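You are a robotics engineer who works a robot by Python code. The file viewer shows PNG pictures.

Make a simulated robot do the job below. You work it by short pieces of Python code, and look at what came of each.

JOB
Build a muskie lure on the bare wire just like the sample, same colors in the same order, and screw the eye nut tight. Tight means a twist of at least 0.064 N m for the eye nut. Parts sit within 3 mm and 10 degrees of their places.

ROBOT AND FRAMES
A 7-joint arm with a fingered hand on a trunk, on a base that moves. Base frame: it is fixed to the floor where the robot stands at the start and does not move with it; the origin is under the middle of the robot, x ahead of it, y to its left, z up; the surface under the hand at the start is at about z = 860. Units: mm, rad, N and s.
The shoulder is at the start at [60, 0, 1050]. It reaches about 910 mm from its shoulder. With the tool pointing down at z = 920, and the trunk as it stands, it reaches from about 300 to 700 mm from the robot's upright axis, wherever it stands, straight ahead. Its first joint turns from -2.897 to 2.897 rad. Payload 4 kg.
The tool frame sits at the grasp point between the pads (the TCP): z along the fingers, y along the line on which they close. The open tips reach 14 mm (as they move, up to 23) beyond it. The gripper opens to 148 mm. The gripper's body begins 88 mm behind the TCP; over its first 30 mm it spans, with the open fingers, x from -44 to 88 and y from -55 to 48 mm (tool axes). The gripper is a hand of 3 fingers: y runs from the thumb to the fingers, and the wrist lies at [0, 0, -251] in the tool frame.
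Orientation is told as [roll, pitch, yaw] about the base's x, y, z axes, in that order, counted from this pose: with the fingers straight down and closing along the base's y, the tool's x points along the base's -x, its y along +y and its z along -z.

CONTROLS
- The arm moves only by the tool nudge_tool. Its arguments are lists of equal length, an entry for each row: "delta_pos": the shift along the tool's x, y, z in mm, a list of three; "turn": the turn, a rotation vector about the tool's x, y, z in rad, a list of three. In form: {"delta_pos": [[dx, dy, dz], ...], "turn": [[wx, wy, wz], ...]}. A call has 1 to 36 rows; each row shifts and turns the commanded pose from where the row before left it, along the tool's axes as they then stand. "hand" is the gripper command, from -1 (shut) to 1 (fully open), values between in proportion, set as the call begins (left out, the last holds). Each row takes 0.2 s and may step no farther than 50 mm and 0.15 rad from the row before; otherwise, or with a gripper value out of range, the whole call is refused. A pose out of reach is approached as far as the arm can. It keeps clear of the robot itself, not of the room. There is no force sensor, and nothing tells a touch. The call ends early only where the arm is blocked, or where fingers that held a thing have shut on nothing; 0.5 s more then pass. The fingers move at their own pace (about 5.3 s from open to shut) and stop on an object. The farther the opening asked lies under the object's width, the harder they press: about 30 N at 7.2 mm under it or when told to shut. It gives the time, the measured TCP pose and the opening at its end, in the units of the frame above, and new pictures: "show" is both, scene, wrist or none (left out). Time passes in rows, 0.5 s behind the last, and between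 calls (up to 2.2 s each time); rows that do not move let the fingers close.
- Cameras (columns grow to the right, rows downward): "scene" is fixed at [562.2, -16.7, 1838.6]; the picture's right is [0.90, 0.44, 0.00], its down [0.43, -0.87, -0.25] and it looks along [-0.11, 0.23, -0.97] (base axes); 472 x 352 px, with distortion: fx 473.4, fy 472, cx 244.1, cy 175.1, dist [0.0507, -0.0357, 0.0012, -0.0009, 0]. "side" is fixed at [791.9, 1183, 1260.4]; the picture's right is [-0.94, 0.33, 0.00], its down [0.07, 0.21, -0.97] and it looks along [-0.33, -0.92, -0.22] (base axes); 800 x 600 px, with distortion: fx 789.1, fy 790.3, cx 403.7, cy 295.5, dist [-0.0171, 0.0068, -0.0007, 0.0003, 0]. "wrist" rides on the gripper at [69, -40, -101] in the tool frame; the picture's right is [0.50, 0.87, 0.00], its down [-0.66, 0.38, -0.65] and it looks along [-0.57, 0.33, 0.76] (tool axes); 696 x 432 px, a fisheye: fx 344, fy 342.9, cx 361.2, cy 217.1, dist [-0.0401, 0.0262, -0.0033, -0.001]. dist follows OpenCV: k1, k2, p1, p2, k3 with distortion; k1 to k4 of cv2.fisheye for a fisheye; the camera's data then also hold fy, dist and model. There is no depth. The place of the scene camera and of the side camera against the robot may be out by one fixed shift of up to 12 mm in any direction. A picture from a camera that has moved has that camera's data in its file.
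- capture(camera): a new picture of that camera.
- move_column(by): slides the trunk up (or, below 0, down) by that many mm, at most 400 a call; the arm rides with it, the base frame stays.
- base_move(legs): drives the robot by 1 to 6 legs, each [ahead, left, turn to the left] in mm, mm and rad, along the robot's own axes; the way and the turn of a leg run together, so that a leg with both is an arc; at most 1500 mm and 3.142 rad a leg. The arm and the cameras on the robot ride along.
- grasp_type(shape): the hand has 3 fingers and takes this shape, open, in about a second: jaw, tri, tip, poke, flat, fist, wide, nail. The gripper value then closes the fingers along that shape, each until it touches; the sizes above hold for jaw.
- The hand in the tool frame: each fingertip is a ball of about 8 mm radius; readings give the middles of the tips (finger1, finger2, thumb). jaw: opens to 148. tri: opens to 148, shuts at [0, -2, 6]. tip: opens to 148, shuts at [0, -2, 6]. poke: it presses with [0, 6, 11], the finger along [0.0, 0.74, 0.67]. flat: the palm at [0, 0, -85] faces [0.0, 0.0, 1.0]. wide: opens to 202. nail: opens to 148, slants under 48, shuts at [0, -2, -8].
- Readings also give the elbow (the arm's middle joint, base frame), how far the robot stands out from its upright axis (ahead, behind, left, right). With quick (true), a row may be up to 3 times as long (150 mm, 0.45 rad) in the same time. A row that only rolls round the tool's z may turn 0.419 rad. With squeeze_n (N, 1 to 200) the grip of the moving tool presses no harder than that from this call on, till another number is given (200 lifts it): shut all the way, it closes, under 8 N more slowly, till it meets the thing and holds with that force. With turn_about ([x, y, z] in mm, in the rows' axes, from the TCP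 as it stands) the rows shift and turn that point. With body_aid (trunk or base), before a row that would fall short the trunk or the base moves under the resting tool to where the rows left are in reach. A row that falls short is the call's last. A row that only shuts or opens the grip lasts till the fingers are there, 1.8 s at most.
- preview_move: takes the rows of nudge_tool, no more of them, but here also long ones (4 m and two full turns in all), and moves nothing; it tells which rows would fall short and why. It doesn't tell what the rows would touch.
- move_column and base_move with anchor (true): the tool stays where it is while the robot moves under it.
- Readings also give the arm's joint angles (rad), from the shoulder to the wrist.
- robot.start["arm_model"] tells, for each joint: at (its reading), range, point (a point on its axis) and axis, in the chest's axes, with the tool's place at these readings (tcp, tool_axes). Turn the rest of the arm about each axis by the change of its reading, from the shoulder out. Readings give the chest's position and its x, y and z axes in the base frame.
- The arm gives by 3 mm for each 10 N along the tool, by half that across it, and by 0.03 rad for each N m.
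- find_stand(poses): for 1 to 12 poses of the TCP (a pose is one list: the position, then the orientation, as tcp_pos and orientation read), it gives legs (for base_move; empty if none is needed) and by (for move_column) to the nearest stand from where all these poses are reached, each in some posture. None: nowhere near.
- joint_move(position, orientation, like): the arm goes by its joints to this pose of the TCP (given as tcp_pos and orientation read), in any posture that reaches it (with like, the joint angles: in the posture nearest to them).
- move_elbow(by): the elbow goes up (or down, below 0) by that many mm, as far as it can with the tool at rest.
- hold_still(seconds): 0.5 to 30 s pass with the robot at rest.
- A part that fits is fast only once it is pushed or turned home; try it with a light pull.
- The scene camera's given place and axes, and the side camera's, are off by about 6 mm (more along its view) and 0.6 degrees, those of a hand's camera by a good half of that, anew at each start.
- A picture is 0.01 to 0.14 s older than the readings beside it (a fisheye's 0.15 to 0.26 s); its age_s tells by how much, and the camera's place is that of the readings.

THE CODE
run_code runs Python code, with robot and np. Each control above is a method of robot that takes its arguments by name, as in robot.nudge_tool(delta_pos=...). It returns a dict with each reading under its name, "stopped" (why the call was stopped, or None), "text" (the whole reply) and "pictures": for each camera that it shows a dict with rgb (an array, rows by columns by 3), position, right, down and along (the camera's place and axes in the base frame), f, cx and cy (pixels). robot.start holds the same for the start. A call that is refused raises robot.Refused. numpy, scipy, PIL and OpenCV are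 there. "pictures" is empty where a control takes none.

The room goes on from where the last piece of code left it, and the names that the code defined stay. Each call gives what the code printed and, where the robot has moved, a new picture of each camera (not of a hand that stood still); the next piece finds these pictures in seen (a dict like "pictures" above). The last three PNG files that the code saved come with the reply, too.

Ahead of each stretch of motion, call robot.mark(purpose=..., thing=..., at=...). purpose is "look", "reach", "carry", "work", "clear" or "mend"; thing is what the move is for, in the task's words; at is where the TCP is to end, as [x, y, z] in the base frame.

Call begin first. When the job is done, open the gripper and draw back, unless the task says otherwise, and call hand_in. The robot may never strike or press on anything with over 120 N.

Request:
begin()

```text
The code runs in /workdir/runs/start0.
clock: 0.0
tcp_pos: [379.0, -132.6, 1128.6]
orientation: [0.001, 0.001, 0.0]
opening: 148.0
shape: jaw
fingertips: [[71.3, 41.0, 5.9], [-71.0, 41.1, 6.3], [-0.1, -82.4, 6.2]]
joint angles: [0.093, -0.051, -0.288, 1.756, -0.014, 1.433, -1.95]
elbow: [76.4, -9.9, 1387.0]
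trunk travel left (down, up): [-485.0, 105.0]
robot x, y, heading: [-2.6, 1.5, -0.0]
stands out: [462.0, 285.0, 338.0, 261.0]
chest position: [0.5, 0.2, 1049.8]
chest axes: [[1.0, 0.0, 0.0], [0.0, 1.0, 0.0], [0.0, 0.0, 1.0]]
at 0 s; pictures: scene, wrist, side
```

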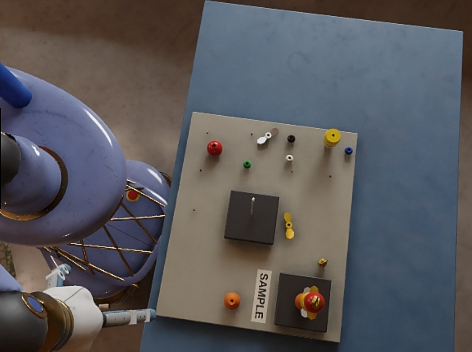

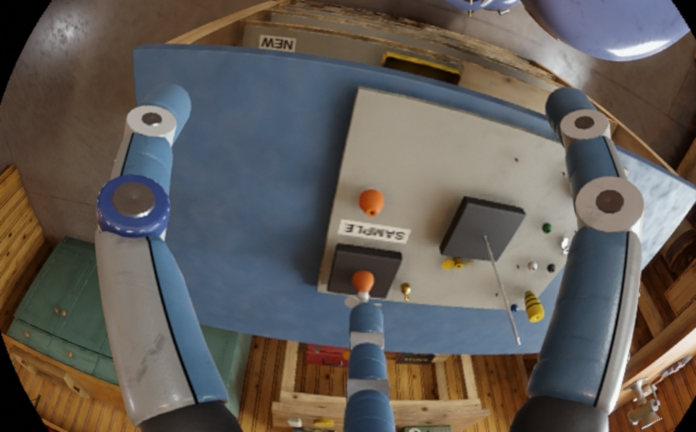

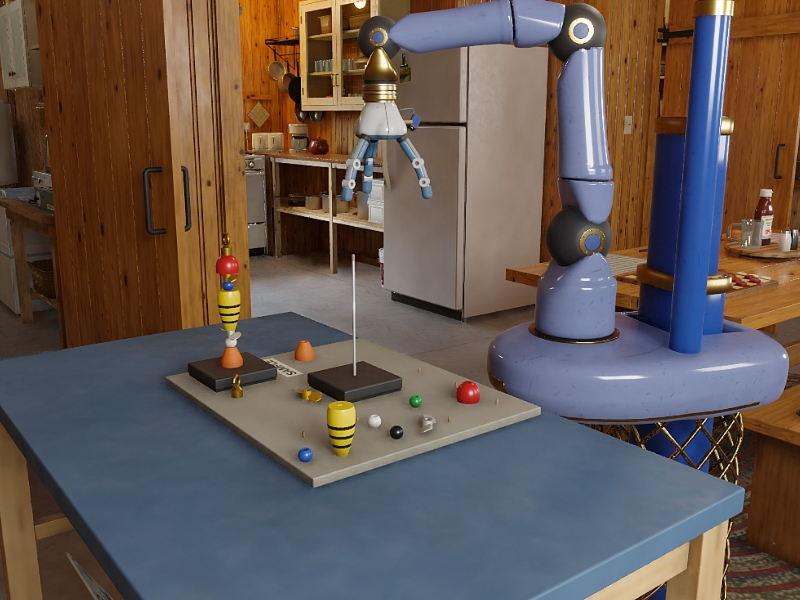

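```python
import cv2, numpy as np
from PIL import Image
st=robot.start
print(st.keys())
print(st['text'])
for k,v in st['pictures'].items():
    print(k,{a:(b if a!='rgb' else b.shape) for a,b in v.items()})
print(st['arm_model'])
def crop(p,box,s,name):
    im=Image.fromarray(p['rgb'] if isinstance(p,dict) else p).crop(box)
    im=im.resize((int(im.width*s),int(im.height*s)),Image.BICUBIC); im.save(name)
P=st['pictures']
crop(P['side'],(180,220,300,410),6,'a.png')
crop(P['side'],(270,320,520,490),5,'b.png')
crop(P['scene'],(150,100,370,350),5,'c.png')
```

```text
dict_keys(['stopped', 'text', 'clock', 'tcp_pos', 'orientation', 'opening', 'shape', 'fingertips', 'joint angles', 'elbow', 'trunk travel left (down, up)', 'robot x, y, heading', 'stands out', 'chest position', 'chest axes', 'pictures', 'arm_model'])
clock: 0.0
tcp_pos: [379.0, -132.6, 1128.6]
orientation: [0.001, 0.001, 0.0]
opening: 148.0
shape: jaw
fingertips: [[71.3, 41.0, 5.9], [-71.0, 41.1, 6.3], [-0.1, -82.4, 6.2]]
joint angles: [0.093, -0.051, -0.288, 1.756, -0.014, 1.433, -1.95]
elbow: [76.4, -9.9, 1387.0]
trunk travel left (down, up): [-485.0, 105.0]
robot x, y, heading: [-2.6, 1.5, -0.0]
stands out: [462.0, 285.0, 338.0, 261.0]
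chest position: [0.5, 0.2, 1049.8]
chest axes: [[1.0, 0.0, 0.0], [0.0, 1.0, 0.0], [0.0, 0.0, 1.0]]
scene {'position': array([ 562.2,  -16.7, 1838.6]), 'right': array([0.8965, 0.4431, 0.    ]), 'down': array([ 0.4287, -0.8673, -0.2529]), 'along': array([-0.1121,  0.2267, -0.9675]), 'f': 473.4, 'cx': 244.1, 'cy': 175.1, 'fy': 472.0, 'dist': array([ 0.0507, -0.0357,  0.0012, -0.0009,  0.    ]), 'model': 'radial', 'age_s': 0.039, 'rgb': (352, 472, 3)}
wrist {'position': array([ 309.1, -173.6, 1230.3]), 'right': array([-0.5012,  0.8653,  0.0012]), 'down': array([0.6552, 0.3786, 0.6537]), 'along': array([ 0.5652,  0.3284, -0.7568]), 'f': 344.0, 'cx': 361.2, 'cy': 217.1, 'fy': 342.9, 'dist': array([-0.0401,  0.0262, -0.0033, -0.001 ]), 'model': 'fisheye', 'age_s': 0.228, 'rgb': (432, 696, 3)}
side {'position': array([ 791.9, 1183. , 1260.4]), 'right': array([-0.9427,  0.3335,  0.    ]), 'down': array([ 0.0747,  0.2113, -0.9746]), 'along': array([-0.325 , -0.9188, -0.2241]), 'f': 789.1, 'cx': 403.7, 'cy': 295.5, 'fy': 790.3, 'dist': array([-0.0171,  0.0068, -0.0007,  0.0003,  0.    ]), 'model': 'radial', 'age_s': 0.03, 'rgb': (600, 800, 3)}
{'at': [0.09338, -0.05044, -0.2885, 1.75615, -0.01449, 1.43379, -1.95023], 'range': [[-2.86234, 2.86234], [-1.46608, 2.05949], [-2.56563, 2.56563], [0.03491, 2.56563], [-2.86234, 2.86234], [-2.00713, 2.00713], [-3.00197, 3.00197]], 'point': [[60.0, 0.0, -161.7], [60.0, 0.0, 0.2], [54.9, 0.4, 101.0], [76.9, -12.1, 338.1], [176.6, -52.4, 360.2], [378.9, -133.1, 330.1], [378.9, -133.1, 260.1]], 'axis': [[0.0, 0.0, -1.0], [0.0932, 0.9956, 0.0], [-0.0502, 0.0047, 0.9987], [0.3722, 0.928, 0.0144], [0.9202, -0.3669, -0.1366], [0.3704, 0.9289, 0.0001], [0.0001, 0.0001, -1.0]], 'slides': [False, False, False, False, False, False, False], 'tcp': [379.0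, -133.0, 79.5], 'tool_axes': [[-1.0, 0.0, -0.0001], [0.0, 1.0, 0.0001], [0.0001, 0.0001, -1.0]]}
at 0 s; pictures: a.png, b.png, c.png
```

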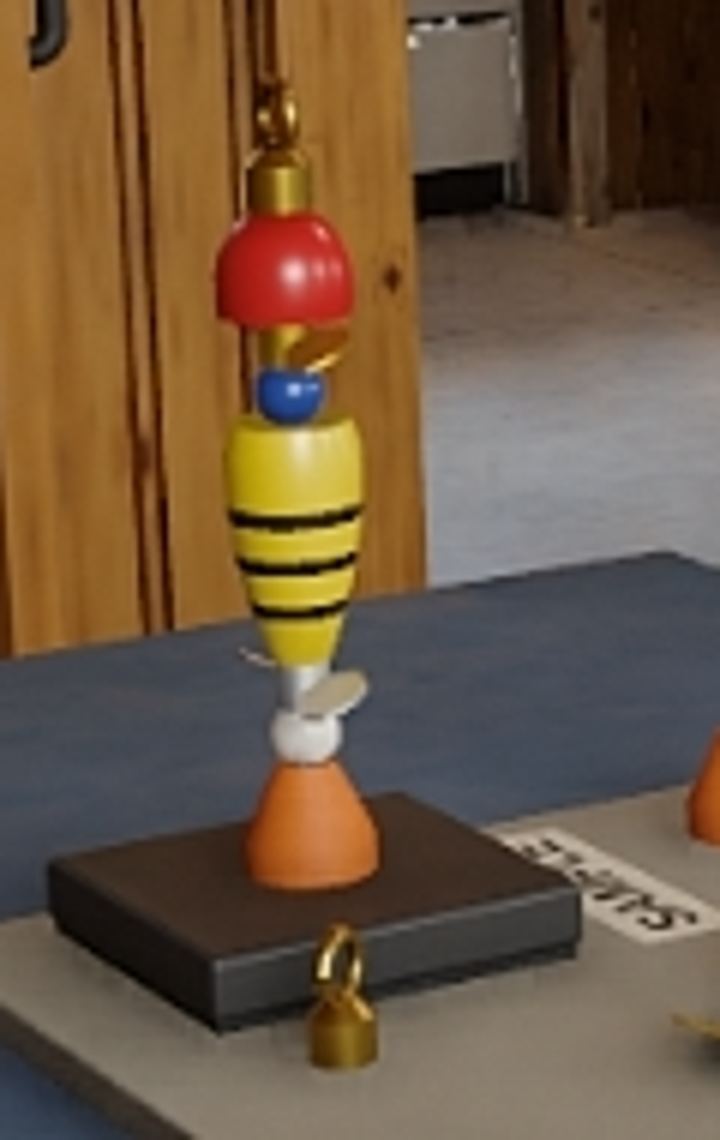

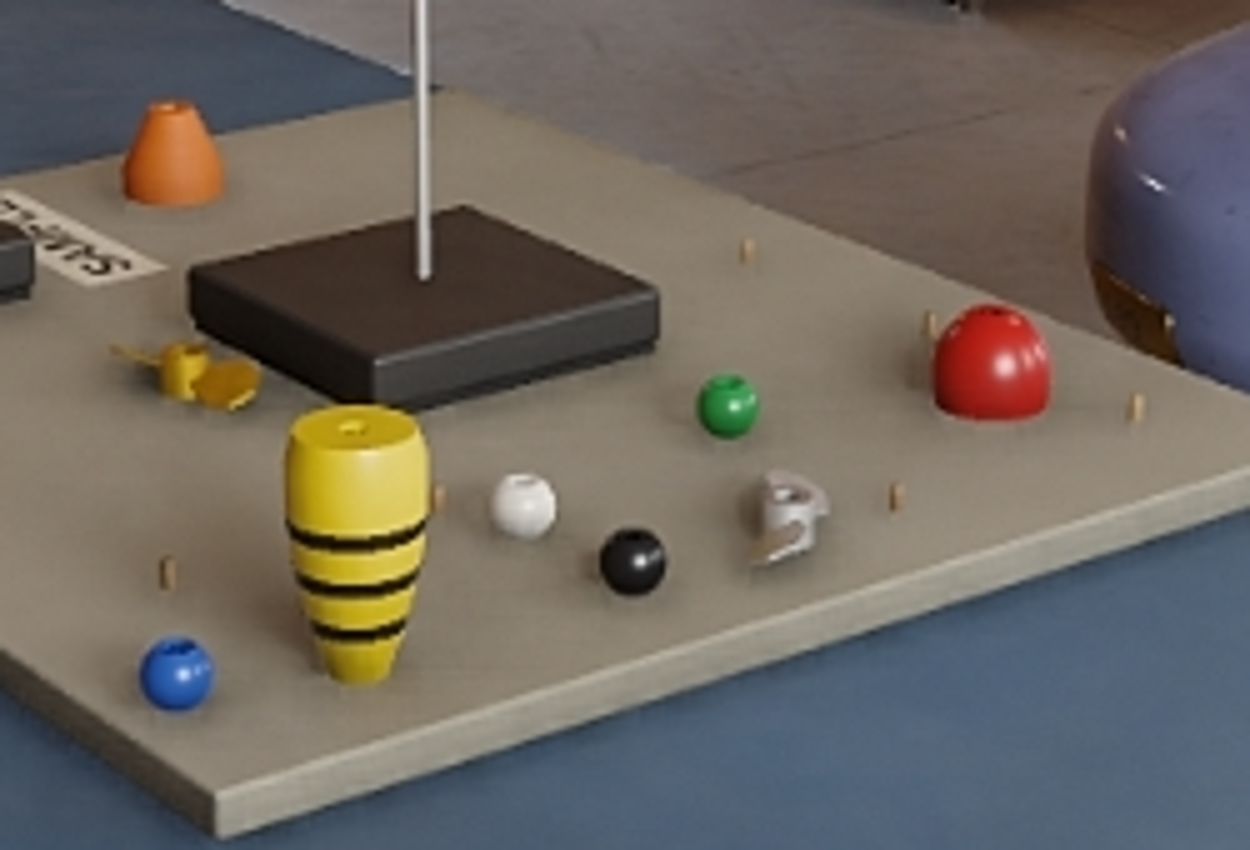

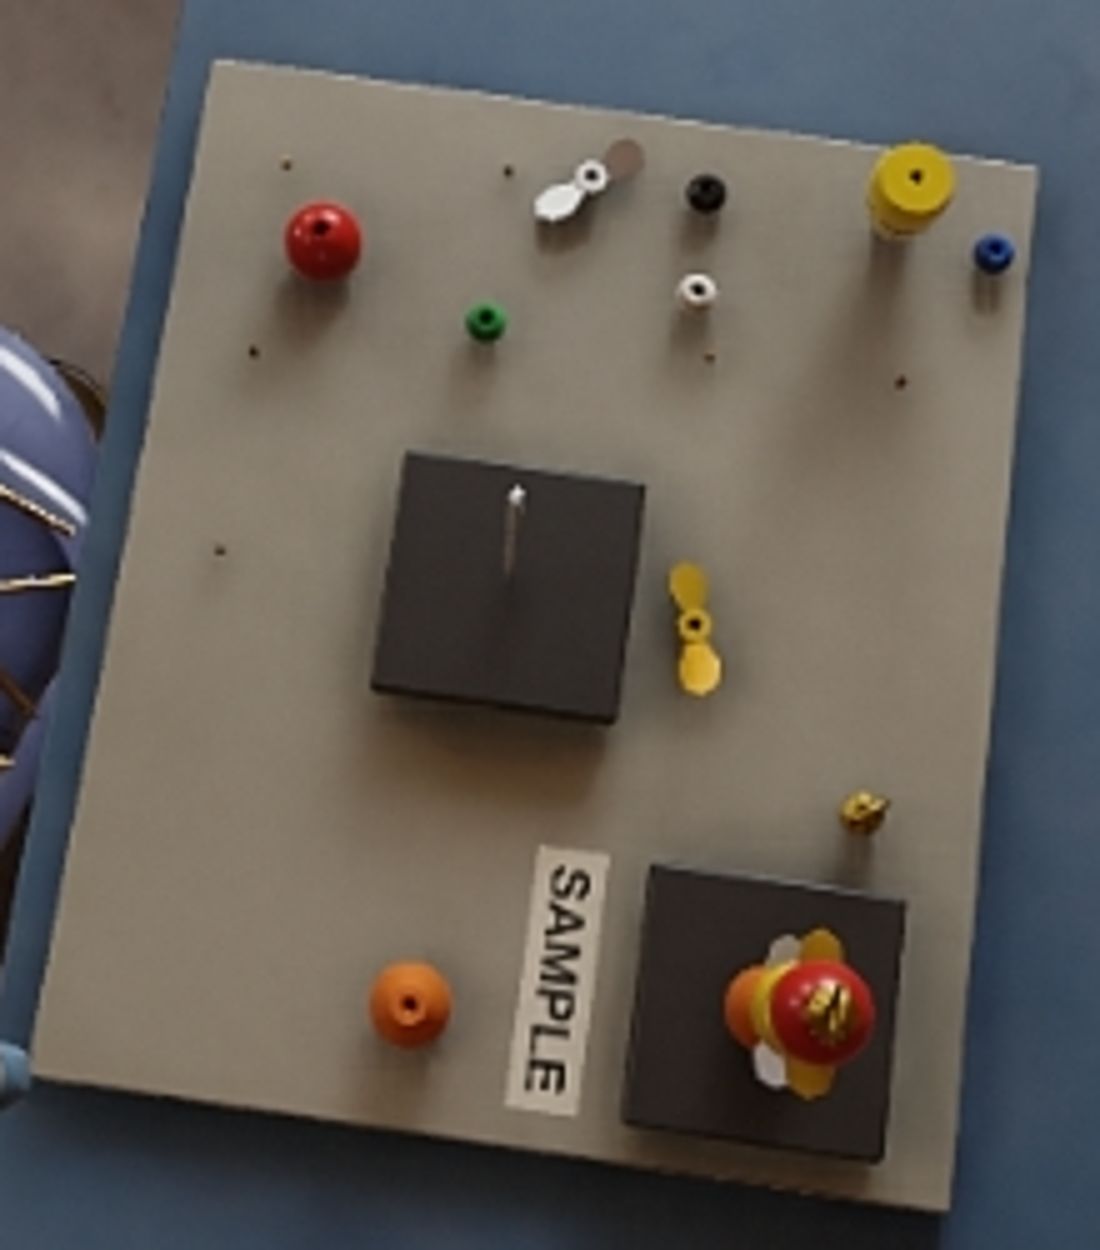

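```python
from scipy.spatial.transform import Rotation as Rot
from scipy.optimize import least_squares
np.set_printoptions(precision=2,suppress=True,linewidth=150)
def K(p): return np.array([[p['f'],0,p['cx']],[0,p['fy'],p['cy']],[0,0,1.]])
def Rc(p):
    M=np.array([p['right'],p['down'],p['along']]).T
    u,s,vt=np.linalg.svd(M); return u@vt
def ray(p,uv):
    a=np.array(uv,float).reshape(1,1,2)
    if p['model']=='fisheye': n=cv2.fisheye.undistortPoints(a,K(p),np.array(p['dist']))
    else: n=cv2.undistortPoints(a,K(p),np.array(p['dist']))
    d=Rc(p)@np.array([n[0,0,0],n[0,0,1],1.]); return d/np.linalg.norm(d)
def proj(p,X):
    X=np.array(X,float); one=X.ndim==1
    c=(X.reshape(-1,3)-p['position'])@Rc(p)
    if p['model']=='fisheye':
        r=np.hypot(c[:,0],c[:,1]); th=np.arctan2(r,c[:,2]); k=p['dist']
        td=th*(1+k[0]*th**2+k[1]*th**4+k[2]*th**6+k[3]*th**8)
        o=np.c_[p['f']*td*c[:,0]/np.maximum(r,1e-9)+p['cx'],p['fy']*td*c[:,1]/np.maximum(r,1e-9)+p['cy']]
    else:
        o=cv2.projectPoints(c,np.zeros(3),np.zeros(3),K(p),np.array(p['dist']))[0].reshape(-1,2)
    return o[0] if one else o
def onz(p,uv,z):
    d=ray(p,uv); return p['position']+d*(z-p['position'][2])/d[2]
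def tri(obs):
    A=np.zeros((3,3));b=np.zeros(3)
    for p,uv in obs:
        d=ray(p,uv);M=np.eye(3)-np.outer(d,d);A+=M;b+=M@p['position']
    X=np.linalg.solve(A,b)
    return X,[proj(p,X)-np.array(uv) for p,uv in obs]
def zoom(p,box,s,name,marks=None,grid=10,gain=1.0):
    rgb=p['rgb'] if isinstance(p,dict) else p
    x0,y0,x1,y1=[int(v) for v in box]
    im=np.array(Image.fromarray(rgb).crop((x0,y0,x1,y1)))
    im=np.clip(im.astype(float)*gain,0,255).astype(np.uint8)
    im=cv2.resize(im,None,fx=s,fy=s,interpolation=cv2.INTER_CUBIC)
    f=lambda u,v:(int(round((u-x0+.5)*s-.5)),int(round((v-y0+.5)*s-.5)))
    if grid:
        for u in range((x0//grid+1)*grid,x1,grid):
            a=f(u,y0);cv2.line(im,(a[0],0),(a[0],8),(255,255,255),1);cv2.putText(im,str(u),(a[0]-12,20),0,.4,(255,255,255),1)
        for v in range((y0//grid+1)*grid,y1,grid):
            a=f(x0,v);cv2.line(im,(0,a[1]),(8,a[1]),(255,255,255),1);cv2.putText(im,str(v),(10,a[1]+4),0,.4,(255,255,255),1)
    if marks is not None:
        for m in marks:
            if np.all(np.isfinite(m[:2])): cv2.circle(im,f(m[0],m[1]),1,(0,255,0),-1)
    if name: Image.fromarray(im).save(name)
    return im
sc=lambda x,y:((x+.5)/5-.5+150,(y+.5)/5-.5+100)
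sb=lambda x,y:((x+.5)/5-.5+270,(y+.5)/5-.5+320)
sa=lambda x,y:((x+.5)/6-.5+180,(y+.5)/6-.5+220)
pts={'orange':(sc(409,1003),sb(172,104)),'red':(sc(320,227),sb(993,312)),'green':(sc(486,319),sb(729,380)),'white':(sc(697,289),sb(524,480)),'black':(sc(706,190),sb(633,536)),'blue':(sc(995,249),sb(177,645)),'yellow':(sc(916,176),sb(353,427)),'silver':(sc(591,175),sb(790,494)),'gold':(sc(694,624),sb(184,349)),'wirebase':(sc(509,575),sb(425,277)),'wiretop':(sc(517,493),(353,255)),'cornerNE':(sc(1037,166),sb(218,795)),'standNE':(sc(646,485),sb(378,362)),'standNW':(sc(406,452),sb(659,289)),'standSW':(sc(371,686),sb(466,205)),'standSE':(sc(616,719),sb(190,269)),'nut':(sc(866,806),sa(340,925))}
for k,(a,b) in pts.items():
    X,r=tri([(P['scene'],a),(P['side'],b)]);print(k,X,r, proj(P['wrist'],X))
zoom(P['wrist'],(310,170,590,360),4,'a.png',grid=20)
zoom(P['side'],(335,245,375,285),16,'b.png')
```

```text
orange [538.1  -28.62 903.65] [array([-1.45, -1.18]), array([-2.19,  0.12])] [369.54 210.16]
red [364.72 234.79 898.72] [array([-0.92, -0.99]), array([-1.96,  0.53])] [586.08 199.4 ]
green [442.48 232.5  887.65] [array([-1.21, -1.16]), array([-2.54,  0.51])] [547.   228.29]
white [516.33 283.22 887.71] [array([-1.14, -0.98]), array([-2.46,  0.36])] [532.19 266.76]
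black [501.32 325.14 886.75] [array([-1.05, -0.94]), array([-2.41,  0.41])] [550.92 268.05]
blue [621.34 354.12 888.19] [array([-1.11, -0.79]), array([-2.5 ,  0.17])] [513.54 308.68]
yellow [577.85 350.76 934.17] [array([-1.05, -0.83]), array([-2.33,  0.25])] [535.55 315.83]
silver [454.4  310.16 885.65] [array([-1.06, -1.03]), array([-2.44,  0.51])] [565.65 248.42]
gold [575.05 154.14 886.35] [array([-1.18, -0.9 ]), array([-2.15,  0.14])] [457.1  263.98]
wirebase [500.02 137.85 893.65] [array([-0.98, -0.84]), array([-1.79,  0.23])] [483.33 233.22]
wiretop [ 500.27  135.71 1068.33] [array([-1.66, -1.46]), array([-2.61,  0.36])] [516.61 340.29]
cornerNE [623.54 402.43 873.56] [array([-1.13, -0.8 ]), array([-2.72,  0.22])] [524.55 308.42]
standNE [532.04 196.87 891.66] [array([-1.63, -1.34]), array([-3.15,  0.35])] [494.66 258.57]
standNW [438.94 165.7  891.76] [array([-1.16, -1.08]), array([-2.24,  0.42])] [524.12 211.57]
standSW [469.46  73.57 892.66] [array([-1.31, -1.15]), array([-2.26,  0.31])] [464.62 200.02]
standSE [562.63 104.86 892.7 ] [array([-1.42, -1.11]), array([-2.45,  0.15])] [439.   251.86]
nut [664.87 115.28 907.16] [array([-1.  , -0.67]), array([-1.64, -0.04])] [405.34 298.12]
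at 0 s; pictures: a.png, b.png
```

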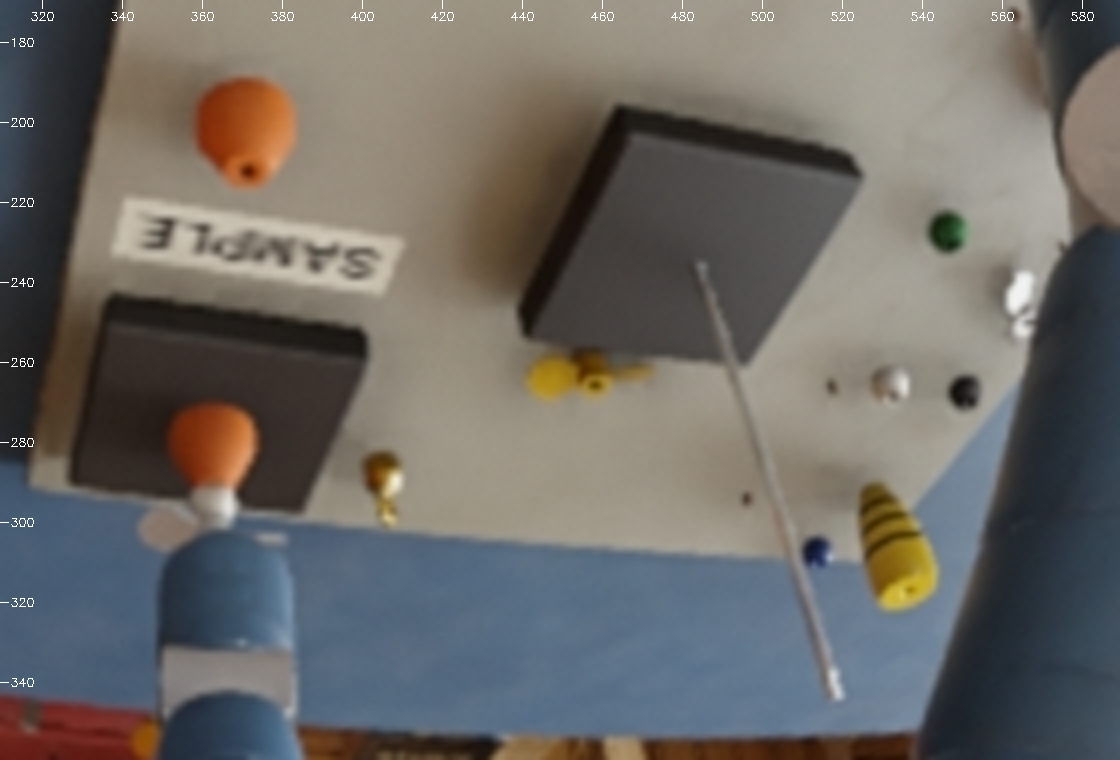

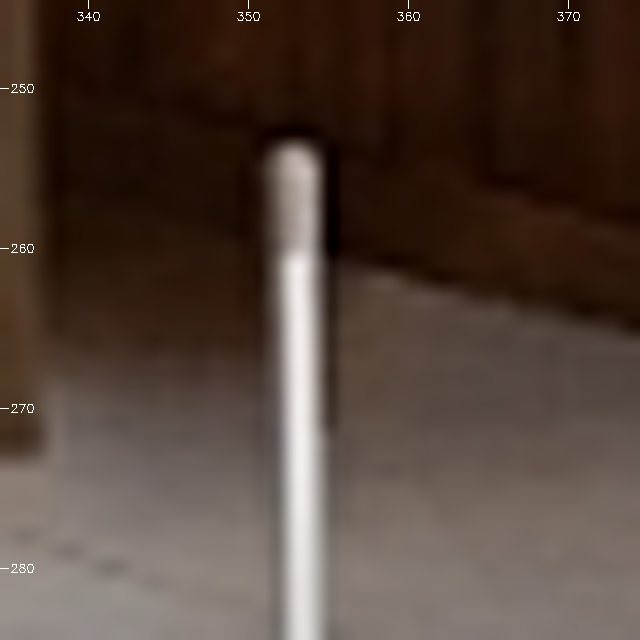

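```python
poses=[[538,-29,887,0,0,-.28],[516,283,886,0,0,-.28],[454,310,888,0,0,-1.06],[578,351,925,0,0,-.28],[621,354,886,0,0,-.28],[575,154,888,0,0,-.97],[365,235,888,0,0,-.28],[665,115,887,0,0,-1.1],[500,137,1150,0,0,-.28],[500,137,995,0,0,-.28]]
print(robot.find_stand(poses=poses))
for p in poses: print(p, robot.find_stand(poses=[p])['text'])
for uv in [(205,2),(140,345),(462,32)]: print('table',onz(P['scene'],uv,860))
for uv in [(125,175),(110,130),(60,85),(120,215)]: print('disc',onz(P['scene'],uv,840))
for uv in [(170,190),(150,165),(165,250)]: print('base',onz(P['scene'],uv,300),onz(P['scene'],uv,150))
X,r=tri([(P['scene'],sc(832,1008)),(P['side'],sa(277,85))]);print('sample top',X,r)
zoom(P['side'],(320,10,460,210),5,'a.png',grid=20)
zoom(P['side'],(440,250,800,600),3,'b.png',grid=20)
```

```text
{'stopped': None, 'text': 'legs: [[75.0, 0.0, 0.0]]\nby: 100.0', 'legs': [[75.0, 0.0, 0.0]], 'by': 100.0, 'pictures': {}}
[538, -29, 887, 0, 0, -0.28] legs: []
by: 0.0
[516, 283, 886, 0, 0, -0.28] legs: [[75.0, 0.0, 0.0]]
by: 0.0
[454, 310, 888, 0, 0, -1.06] legs: []
by: 0.0
[578, 351, 925, 0, 0, -0.28] legs: [[0.0, 225.0, 0.0]]
by: 100.0
[621, 354, 886, 0, 0, -0.28] legs: [[0.0, 225.0, 0.0]]
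by: 100.0
[575, 154, 888, 0, 0, -0.97] legs: [[75.0, 0.0, 0.0]]
by: 0.0
[365, 235, 888, 0, 0, -0.28] legs: []
by: 0.0
[665, 115, 887, 0, 0, -1.1] legs: [[75.0, 0.0, 0.0]]
by: 100.0
[500, 137, 1150, 0, 0, -0.28] legs: []
by: 100.0
[500, 137, 995, 0, 0, -0.28] legs: []
by: 0.0
table [179.81 549.97 860.  ]
table [ 419.28 -182.34  860.  ]
table [746.34 739.86 860.  ]
disc [214.44 102.93 840.  ]
disc [132.83 178.47 840.  ]
disc [-23.04 222.51 840.  ]
disc [249.14  21.83 840.  ]
base [185.76 188.61 300.  ] [149.06 208.63 150.  ]
base [ 84.   235.03 300.  ] [ 37.38 259.57 150.  ]
base [266.6    7.43 300.  ] [237.78   9.79 150.  ]
sample top [ 659.27   29.19 1091.81] [array([-1.21, -0.81]), array([-1.5 , -0.13])]
at 0 s; pictures: scene, wrist, side, a.png, b.png
```

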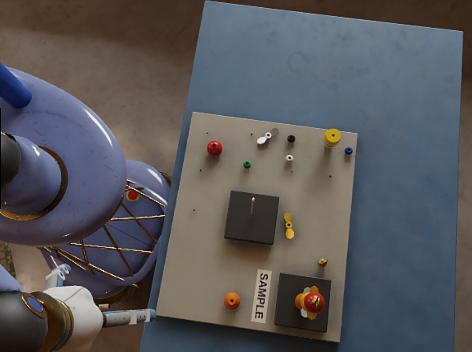

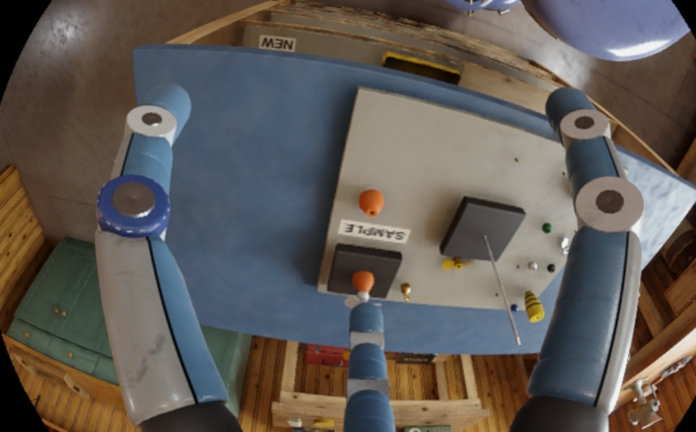

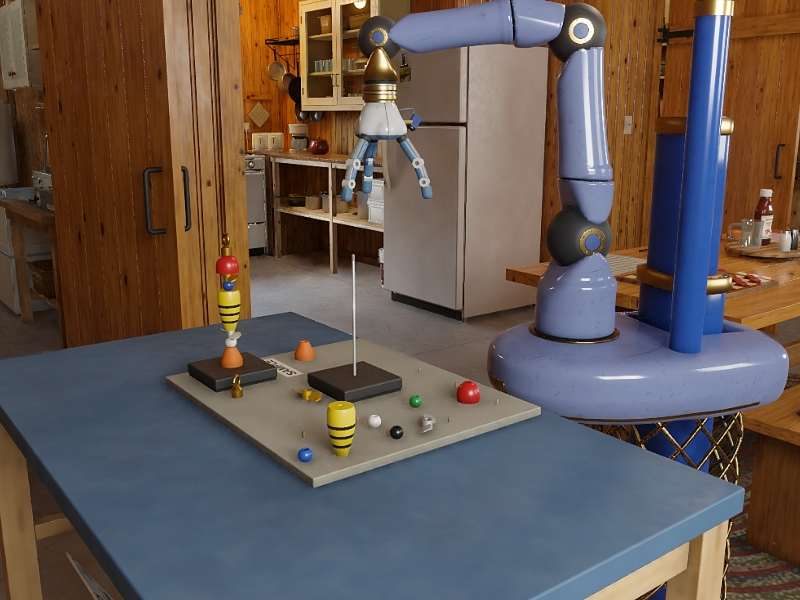

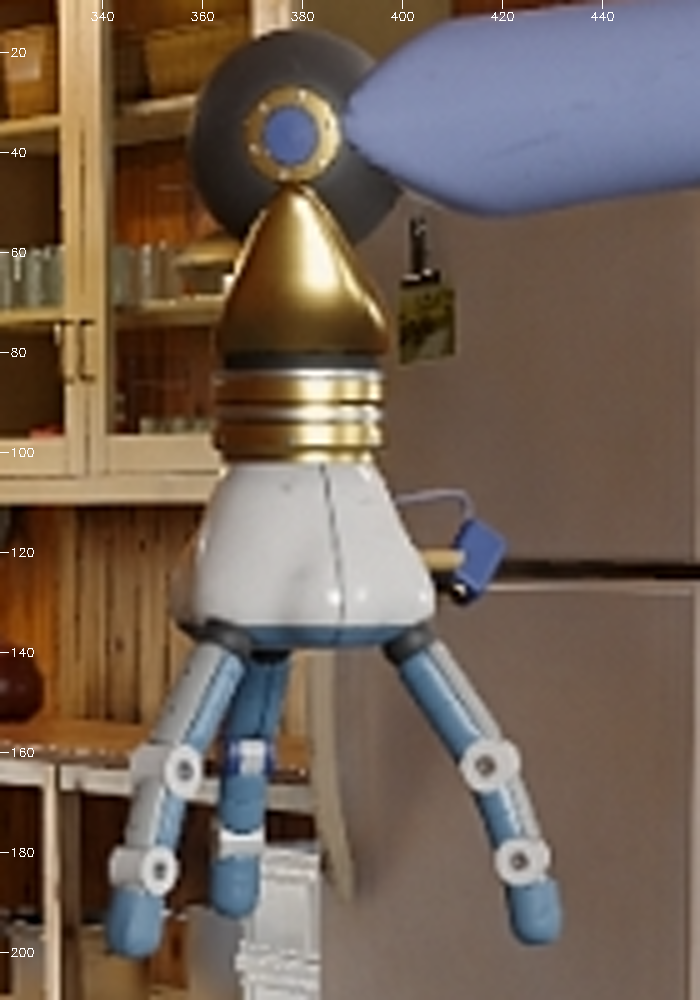

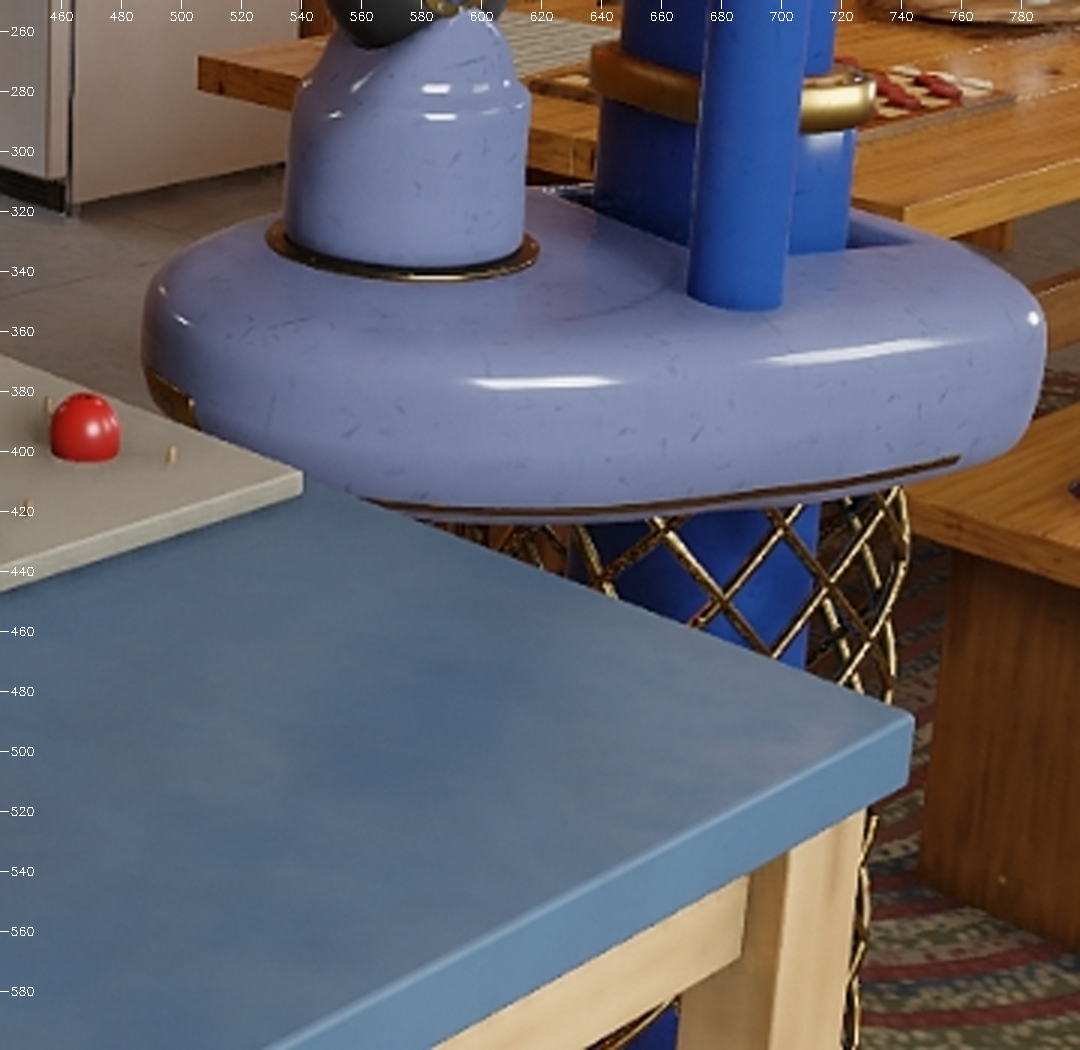

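```python
R0=np.diag([-1.,1,-1])
def Rtool(o): return Rot.from_euler('xyz',o).as_matrix()@R0
print(onz(P['side'],(725,490),450),onz(P['side'],(750,570),0), onz(P['side'],(800,520),450))
def prev(p,shift):
    Rn=Rtool(st['orientation']);d=Rn.T@(np.array(p[:3])-np.array([shift[0],shift[1],0])-np.array(st['tcp_pos']))
    w=Rot.from_matrix(Rn.T@Rtool(p[3:])).as_rotvec()
    return robot.preview_move(delta_pos=[d.tolist()],turn=[w.tolist()])['text']
for p in poses+[[621,354,1110,0,0,-.28],[665,115,1110,0,0,-1.1]]:
    print(p,'|',prev(p,(0,0)).replace('\n',' ')[:150],'|',prev(p,(15,120)).replace('\n',' ')[:200])
```

```text
[-413.74  -89.81  450.  ] [-803.68 -375.31    0.  ] [-464.95   70.24  450.  ]
[538, -29, 887, 0, 0, -0.28] | every row is in reach fingertips at the last pose, as now bent (base frame): [[481.0, 29.0, 882.0], [618.0, -10.0, 882.0], [516.0, -108.0, 882.0]] | every row is in reach fingertips at the last pose, as now bent (base frame): [[466.0, -91.0, 882.0], [603.0, -130.0, 882.0], [501.0, -228.0, 882.0]]
[516, 283, 886, 0, 0, -0.28] | every row is in reach fingertips at the last pose, as now bent (base frame): [[459.0, 341.0, 880.0], [596.0, 302.0, 881.0], [494.0, 204.0, 881.0]] | every row is in reach fingertips at the last pose, as now bent (base frame): [[444.0, 221.0, 881.0], [581.0, 182.0, 881.0], [479.0, 84.0, 881.0]]
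[454, 310, 888, 0, 0, -1.06] | every row is in reach fingertips at the last pose, as now bent (base frame): [[455.0, 391.0, 882.0], [525.0, 268.0, 883.0], [383.0, 269.0, 882.0]] | every row is in reach fingertips at the last pose, as now bent (base frame): [[440.0, 271.0, 882.0], [510.0, 148.0, 883.0], [368.0, 149.0, 883.0]]
[578, 351, 925, 0, 0, -0.28] | every row is in reach fingertips at the last pose, as now bent (base frame): [[521.0, 409.0, 919.0], [658.0, 370.0, 920.0], [556.0, 272.0, 920.0]] | every row is in reach fingertips at the last pose, as now bent (base frame): [[506.0, 289.0, 920.0], [643.0, 250.0, 920.0], [541.0, 152.0, 920.0]]
[621, 354, 886, 0, 0, -0.28] | would fall short: row 1 (row 1: the arm is stretched; short by 7.0 mm and 0.0 rad; the last pose is in reach with the trunk moved by 50.0 mm; with bod | every row is in reach fingertips at the last pose, as now bent (base frame): [[549.0, 292.0, 881.0], [686.0, 253.0, 881.0], [584.0, 155.0, 881.0]]
[575, 154, 888, 0, 0, -0.97] | every row is in reach fingertips at the last pose, as now bent (base frame): [[569.0, 235.0, 883.0], [649.0, 118.0, 883.0], [508.0, 107.0, 883.0]] | every row is in reach fingertips at the last pose, as now bent (base frame): [[554.0, 115.0, 883.0], [634.0, -2.0, 883.0], [493.0, -13.0, 883.0]]
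[365, 235, 888, 0, 0, -0.28] | every row is in reach fingertips at the last pose, as now bent (base frame): [[308.0, 293.0, 882.0], [445.0, 254.0, 883.0], [343.0, 156.0, 883.0]] | every row is in reach fingertips at the last pose, as now bent (base frame): [[293.0, 173.0, 882.0], [430.0, 134.0, 883.0], [328.0, 36.0, 883.0]]
[665, 115, 887, 0, 0, -1.1] | every row is in reach fingertips at the last pose, as now bent (base frame): [[670.0, 196.0, 882.0], [734.0, 70.0, 882.0], [592.0, 77.0, 882.0]] | every row is in reach fingertips at the last pose, as now bent (base frame): [[655.0, 76.0, 882.0], [719.0, -50.0, 882.0], [577.0, -43.0, 882.0]]
[500, 137, 1150, 0, 0, -0.28] | every row is in reach fingertips at the last pose, as now bent (base frame): [[443.0, 196.0, 1145.0], [580.0, 156.0, 1145.0], [477.0, 58.0, 1145.0]] | every row is in reach fingertips at the last pose, as now bent (base frame): [[428.0, 76.0, 1145.0], [565.0, 36.0, 1145.0], [462.0, -62.0, 1145.0]]
[500, 137, 995, 0, 0, -0.28] | every row is in reach fingertips at the last pose, as now bent (base frame): [[443.0, 196.0, 990.0], [580.0, 156.0, 990.0], [477.0, 58.0, 990.0]] | every row is in reach fingertips at the last pose, as now bent (base frame): [[428.0, 76.0, 990.0], [565.0, 36.0, 990.0], [462.0, -62.0, 990.0]]
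[621, 354, 1110, 0, 0, -0.28] | would fall short: row 1 (row 1: the arm is stretched; short by 93.0 mm and 0.035 rad; no clear posture reaches the last pose from here; it does with t | would fall short: row 1 (row 1: the arm is stretched; short by 5.0 mm and 0.0 rad; the last pose is in reach with the trunk moved by 50.0 mm; with body_aid the robot looks for a place from which the r
[665, 115, 1110, 0, 0, -1.1] | would fall short: row 1 (row 1: the arm is stretched; short by 34.0 mm and 0.105 rad; the last pose is in reach with the trunk moved by 100.0 mm; with | every row is in reach fingertips at the last pose, as now bent (base frame): [[654.0, 76.0, 1105.0], [719.0, -50.0, 1105.0], [577.0, -43.0, 1105.0]]
at 0 s; pictures: scene, wrist, side
```

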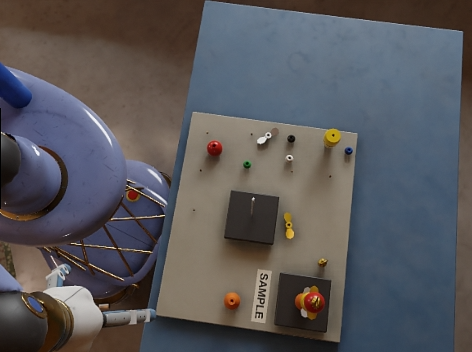

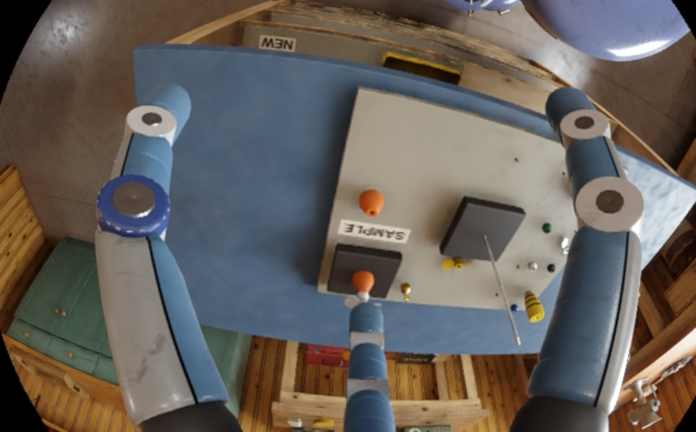

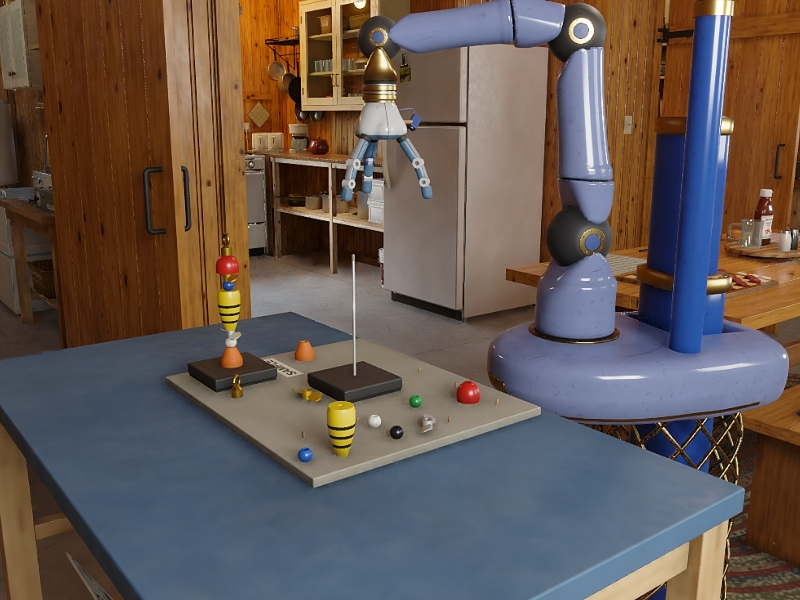

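```python
LOG=[]
def rec(r,tag,cams=('wrist','side','scene')):
    pics={}
    for c in cams:
        q=robot.capture(camera=c); pics[c]=q['pictures'][c]
    e=dict(tag=tag,r={k:v for k,v in r.items() if k!='pictures'},**pics); LOG.append(e)
    print(len(LOG)-1,tag,'stopped',r['stopped'],'t',r['clock'],'tcp',r['tcp_pos'],r['orientation'],'open',r['opening'],r['fingertips'],'q',r['joint angles'],'chest',r['chest position'])
    return e
LOG.append(dict(tag='start',r={k:v for k,v in st.items() if k!='pictures'},**P))
robot.mark(purpose='reach',thing='orange cone',at=[389,-13,1129])
r=robot.base_move(legs=[[10,120,0]])
print(r['text'])
e=rec(r,'afterbase')
print(robot.capture(camera='wrist')['text'])
```

```text
clock: 1.6
tcp_pos: [388.1, -15.6, 1128.5]
orientation: [0.001, 0.001, -0.002]
opening: 148.0
shape: jaw
fingertips: [[71.3, 41.0, 5.9], [-71.0, 41.1, 6.3], [-0.1, -82.4, 6.2]]
joint angles: [0.093, -0.051, -0.288, 1.756, -0.014, 1.433, -1.95]
elbow: [86.0, 101.9, 1386.3]
trunk travel left (down, up): [-485.0, 105.0]
robot x, y, heading: [11.1, 116.4, -0.004]
stands out: [462.0, 297.0, 338.0, 288.0]
chest position: [10.5, 118.4, 1049.5]
chest axes: [[1.0, -0.0019, 0.0], [0.0019, 1.0, -0.0005], [0.0, 0.0005, 1.0]]
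1 afterbase stopped None t 1.6 tcp [388.1, -15.6, 1128.5] [0.001, 0.001, -0.002] open 148.0 [[71.3, 41.0, 5.9], [-71.0, 41.1, 6.3], [-0.1, -82.4, 6.2]] q [0.093, -0.051, -0.288, 1.756, -0.014, 1.433, -1.95] chest [10.5, 118.4, 1049.5]
taken
at 2 s; pictures: scene, wrist, side
```

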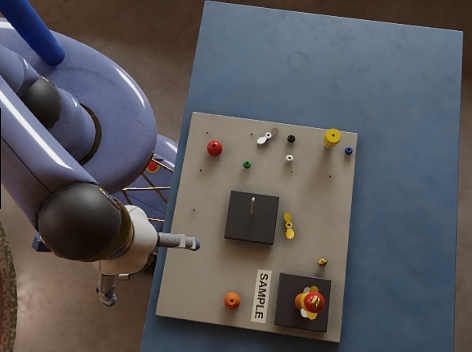

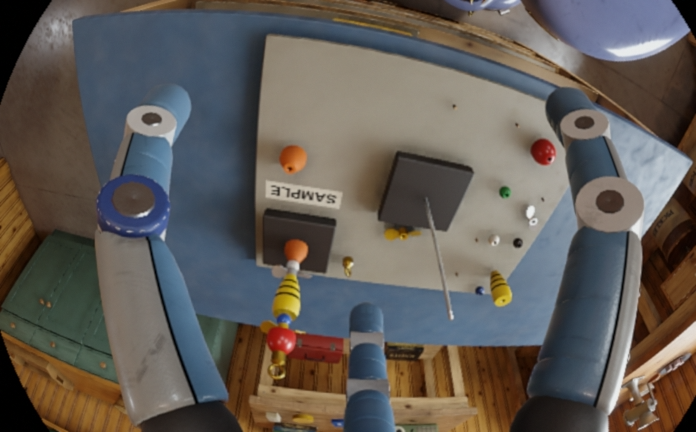

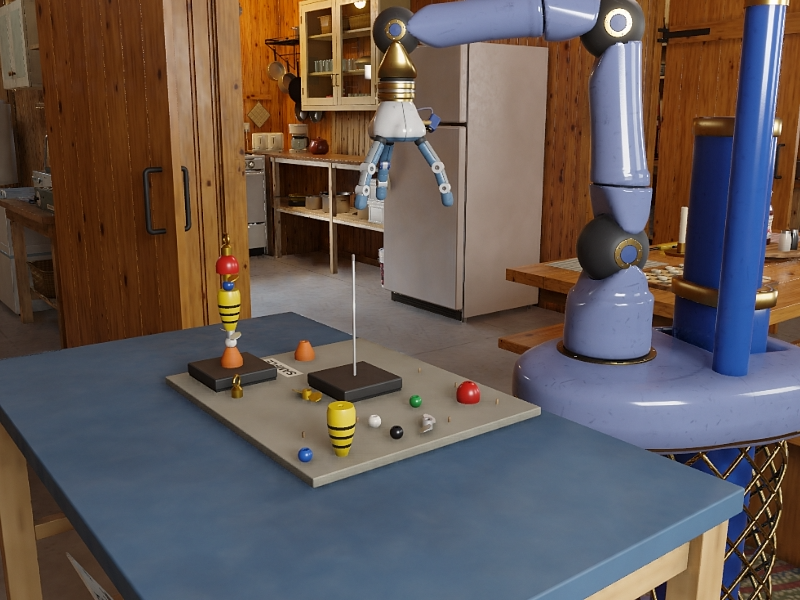

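```python
from scipy.interpolate import CubicSpline
CMD={'p':np.array(r['tcp_pos'],float),'R':Rtool([0,0,-0.002]),'o':np.array([0,0,-0.002])}
def hv(op): return float(np.clip(op/74.-1,-1,1))
def send(poses,**kw):
    p=CMD['p'].copy();R=CMD['R'].copy();D=[];W=[]
    for q,o in poses:
        Rn=Rtool(o);D.append((R.T@(np.array(q)-p)).tolist());W.append(Rot.from_matrix(R.T@Rn).as_rotvec().tolist());p=np.array(q,float);R=Rn
    D=np.round(D,4).tolist();W=np.round(W,6).tolist()
    r=robot.nudge_tool(delta_pos=D,turn=W,**kw)
    CMD['p']=p;CMD['R']=R;CMD['o']=np.array(poses[-1][1],float)
    r['cmd']=(p.copy(),CMD['o'].copy())
    if r['stopped']: print('STOPPED',r['text'])
    print('cmd',p,np.round(CMD['o'],4).tolist(),'meas-cmd',np.array(r['tcp_pos'])-p)
    return r
def plan(wps,yaw=None,n=10,rnd=25,yawspan=(0,1),rp=None,ease=True):
    pts=[CMD['p']]+[np.array(w,float) for w in wps]
    path=[pts[0]]
    for i in range(1,len(pts)-1):
        a,b,c=pts[i-1:i+2];la=np.linalg.norm(b-a);lc=np.linalg.norm(c-b)
        A=b+(a-b)/la*min(rnd,la*.45);C=b+(c-b)/lc*min(rnd,lc*.45)
        for t in np.linspace(0,1,12): path.append((1-t)**2*A+2*t*(1-t)*b+t*t*C)
    path.append(pts[-1]);path=np.array(path)
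    s=np.r_[0,np.cumsum(np.linalg.norm(np.diff(path,axis=0),axis=1))]
    t=np.arange(1,n+1)/n;u=(3*t**2-2*t**3) if ease else t
    o0=CMD['o'];o1=o0.copy()
    if yaw is not None:o1[2]=yaw
    if rp is not None:o1[:2]=rp
    out=[]
    for ui in u:
        q=np.array([np.interp(ui*s[-1],s,path[:,k]) for k in range(3)])
        v=np.clip((ui-yawspan[0])/(yawspan[1]-yawspan[0]),0,1)
        out.append((q,o0+(o1-o0)*v))
    return out
robot.mark(purpose='reach',thing='orange cone',at=[538,-29,888])
r=send(plan([[525,-28,1010],[538,-29,932]],yaw=-0.21,n=15,rnd=50),hand=hv(50))
e=rec(r,'hover orange')
```

```text
cmd [538. -29. 932.] [0.0, 0.0, -0.21] meas-cmd [ 1.3 -2.6  1.5]
2 hover orange stopped None t 4.9 tcp [539.3, -31.6, 933.5] [0.0, 0.005, -0.208] open 49.9 [[28.0, 15.6, 5.7], [-27.8, 15.6, 6.4], [-0.5, -33.5, 6.2]] q [0.122, 0.531, -0.25, 1.609, 0.147, 1.025, -1.78] chest [9.4, 116.8, 1050.1]
at 5 s; pictures: scene, wrist, side
```

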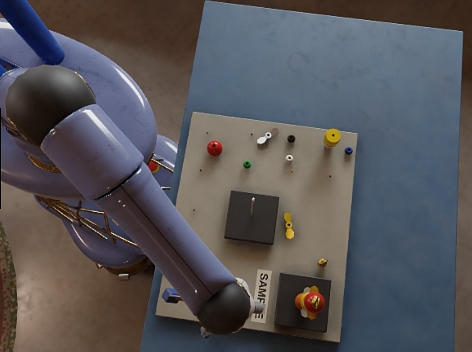

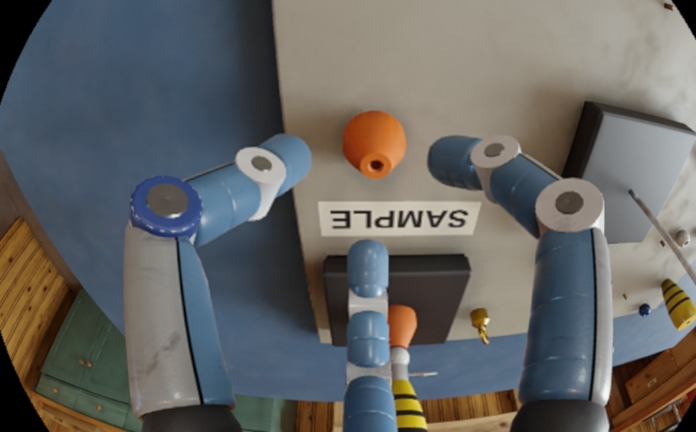

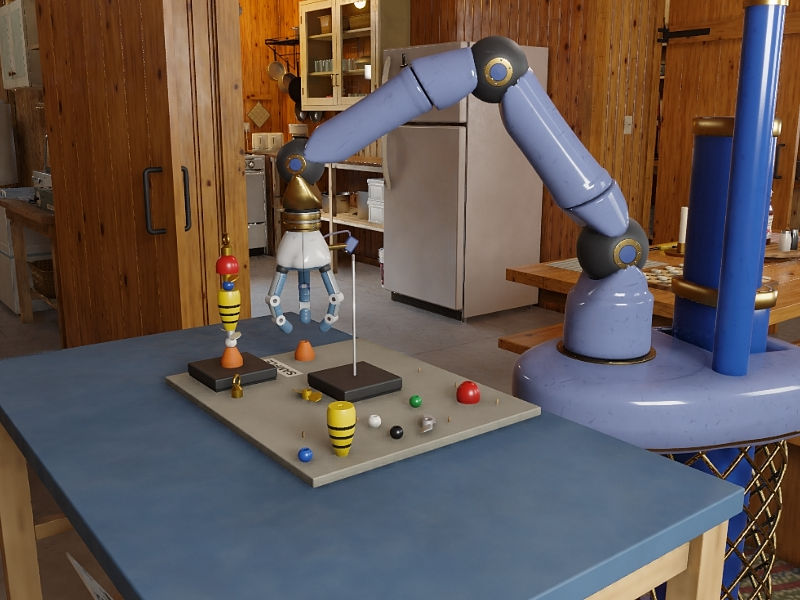

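```python
zoom(LOG[2]['wrist'],(260,90,520,360),4,'a.png',grid=20)
zoom(LOG[2]['wrist'],(540,0,696,340),4,'b.png',grid=20)
zoom(LOG[1]['wrist'],(240,20,580,390),4,'c.png',grid=20)
for e in LOG:
    w=e['wrist'];R=Rtool(e['r']['orientation']);print(R.T@(w['position']-e['r']['tcp_pos']),np.round(Rot.from_matrix(R.T@Rc(w)).as_rotvec(),4).tolist())
```

```text
[  70.    -40.9  -101.67] [-0.6455, -0.3723, 0.9994]
[  68.22  -40.54 -100.87] [-0.6438, -0.3748, 0.9997]
[  70.78  -40.38 -100.15] [-0.6435, -0.3724, 1.0]
at 5 s; pictures: a.png, b.png, c.png
```

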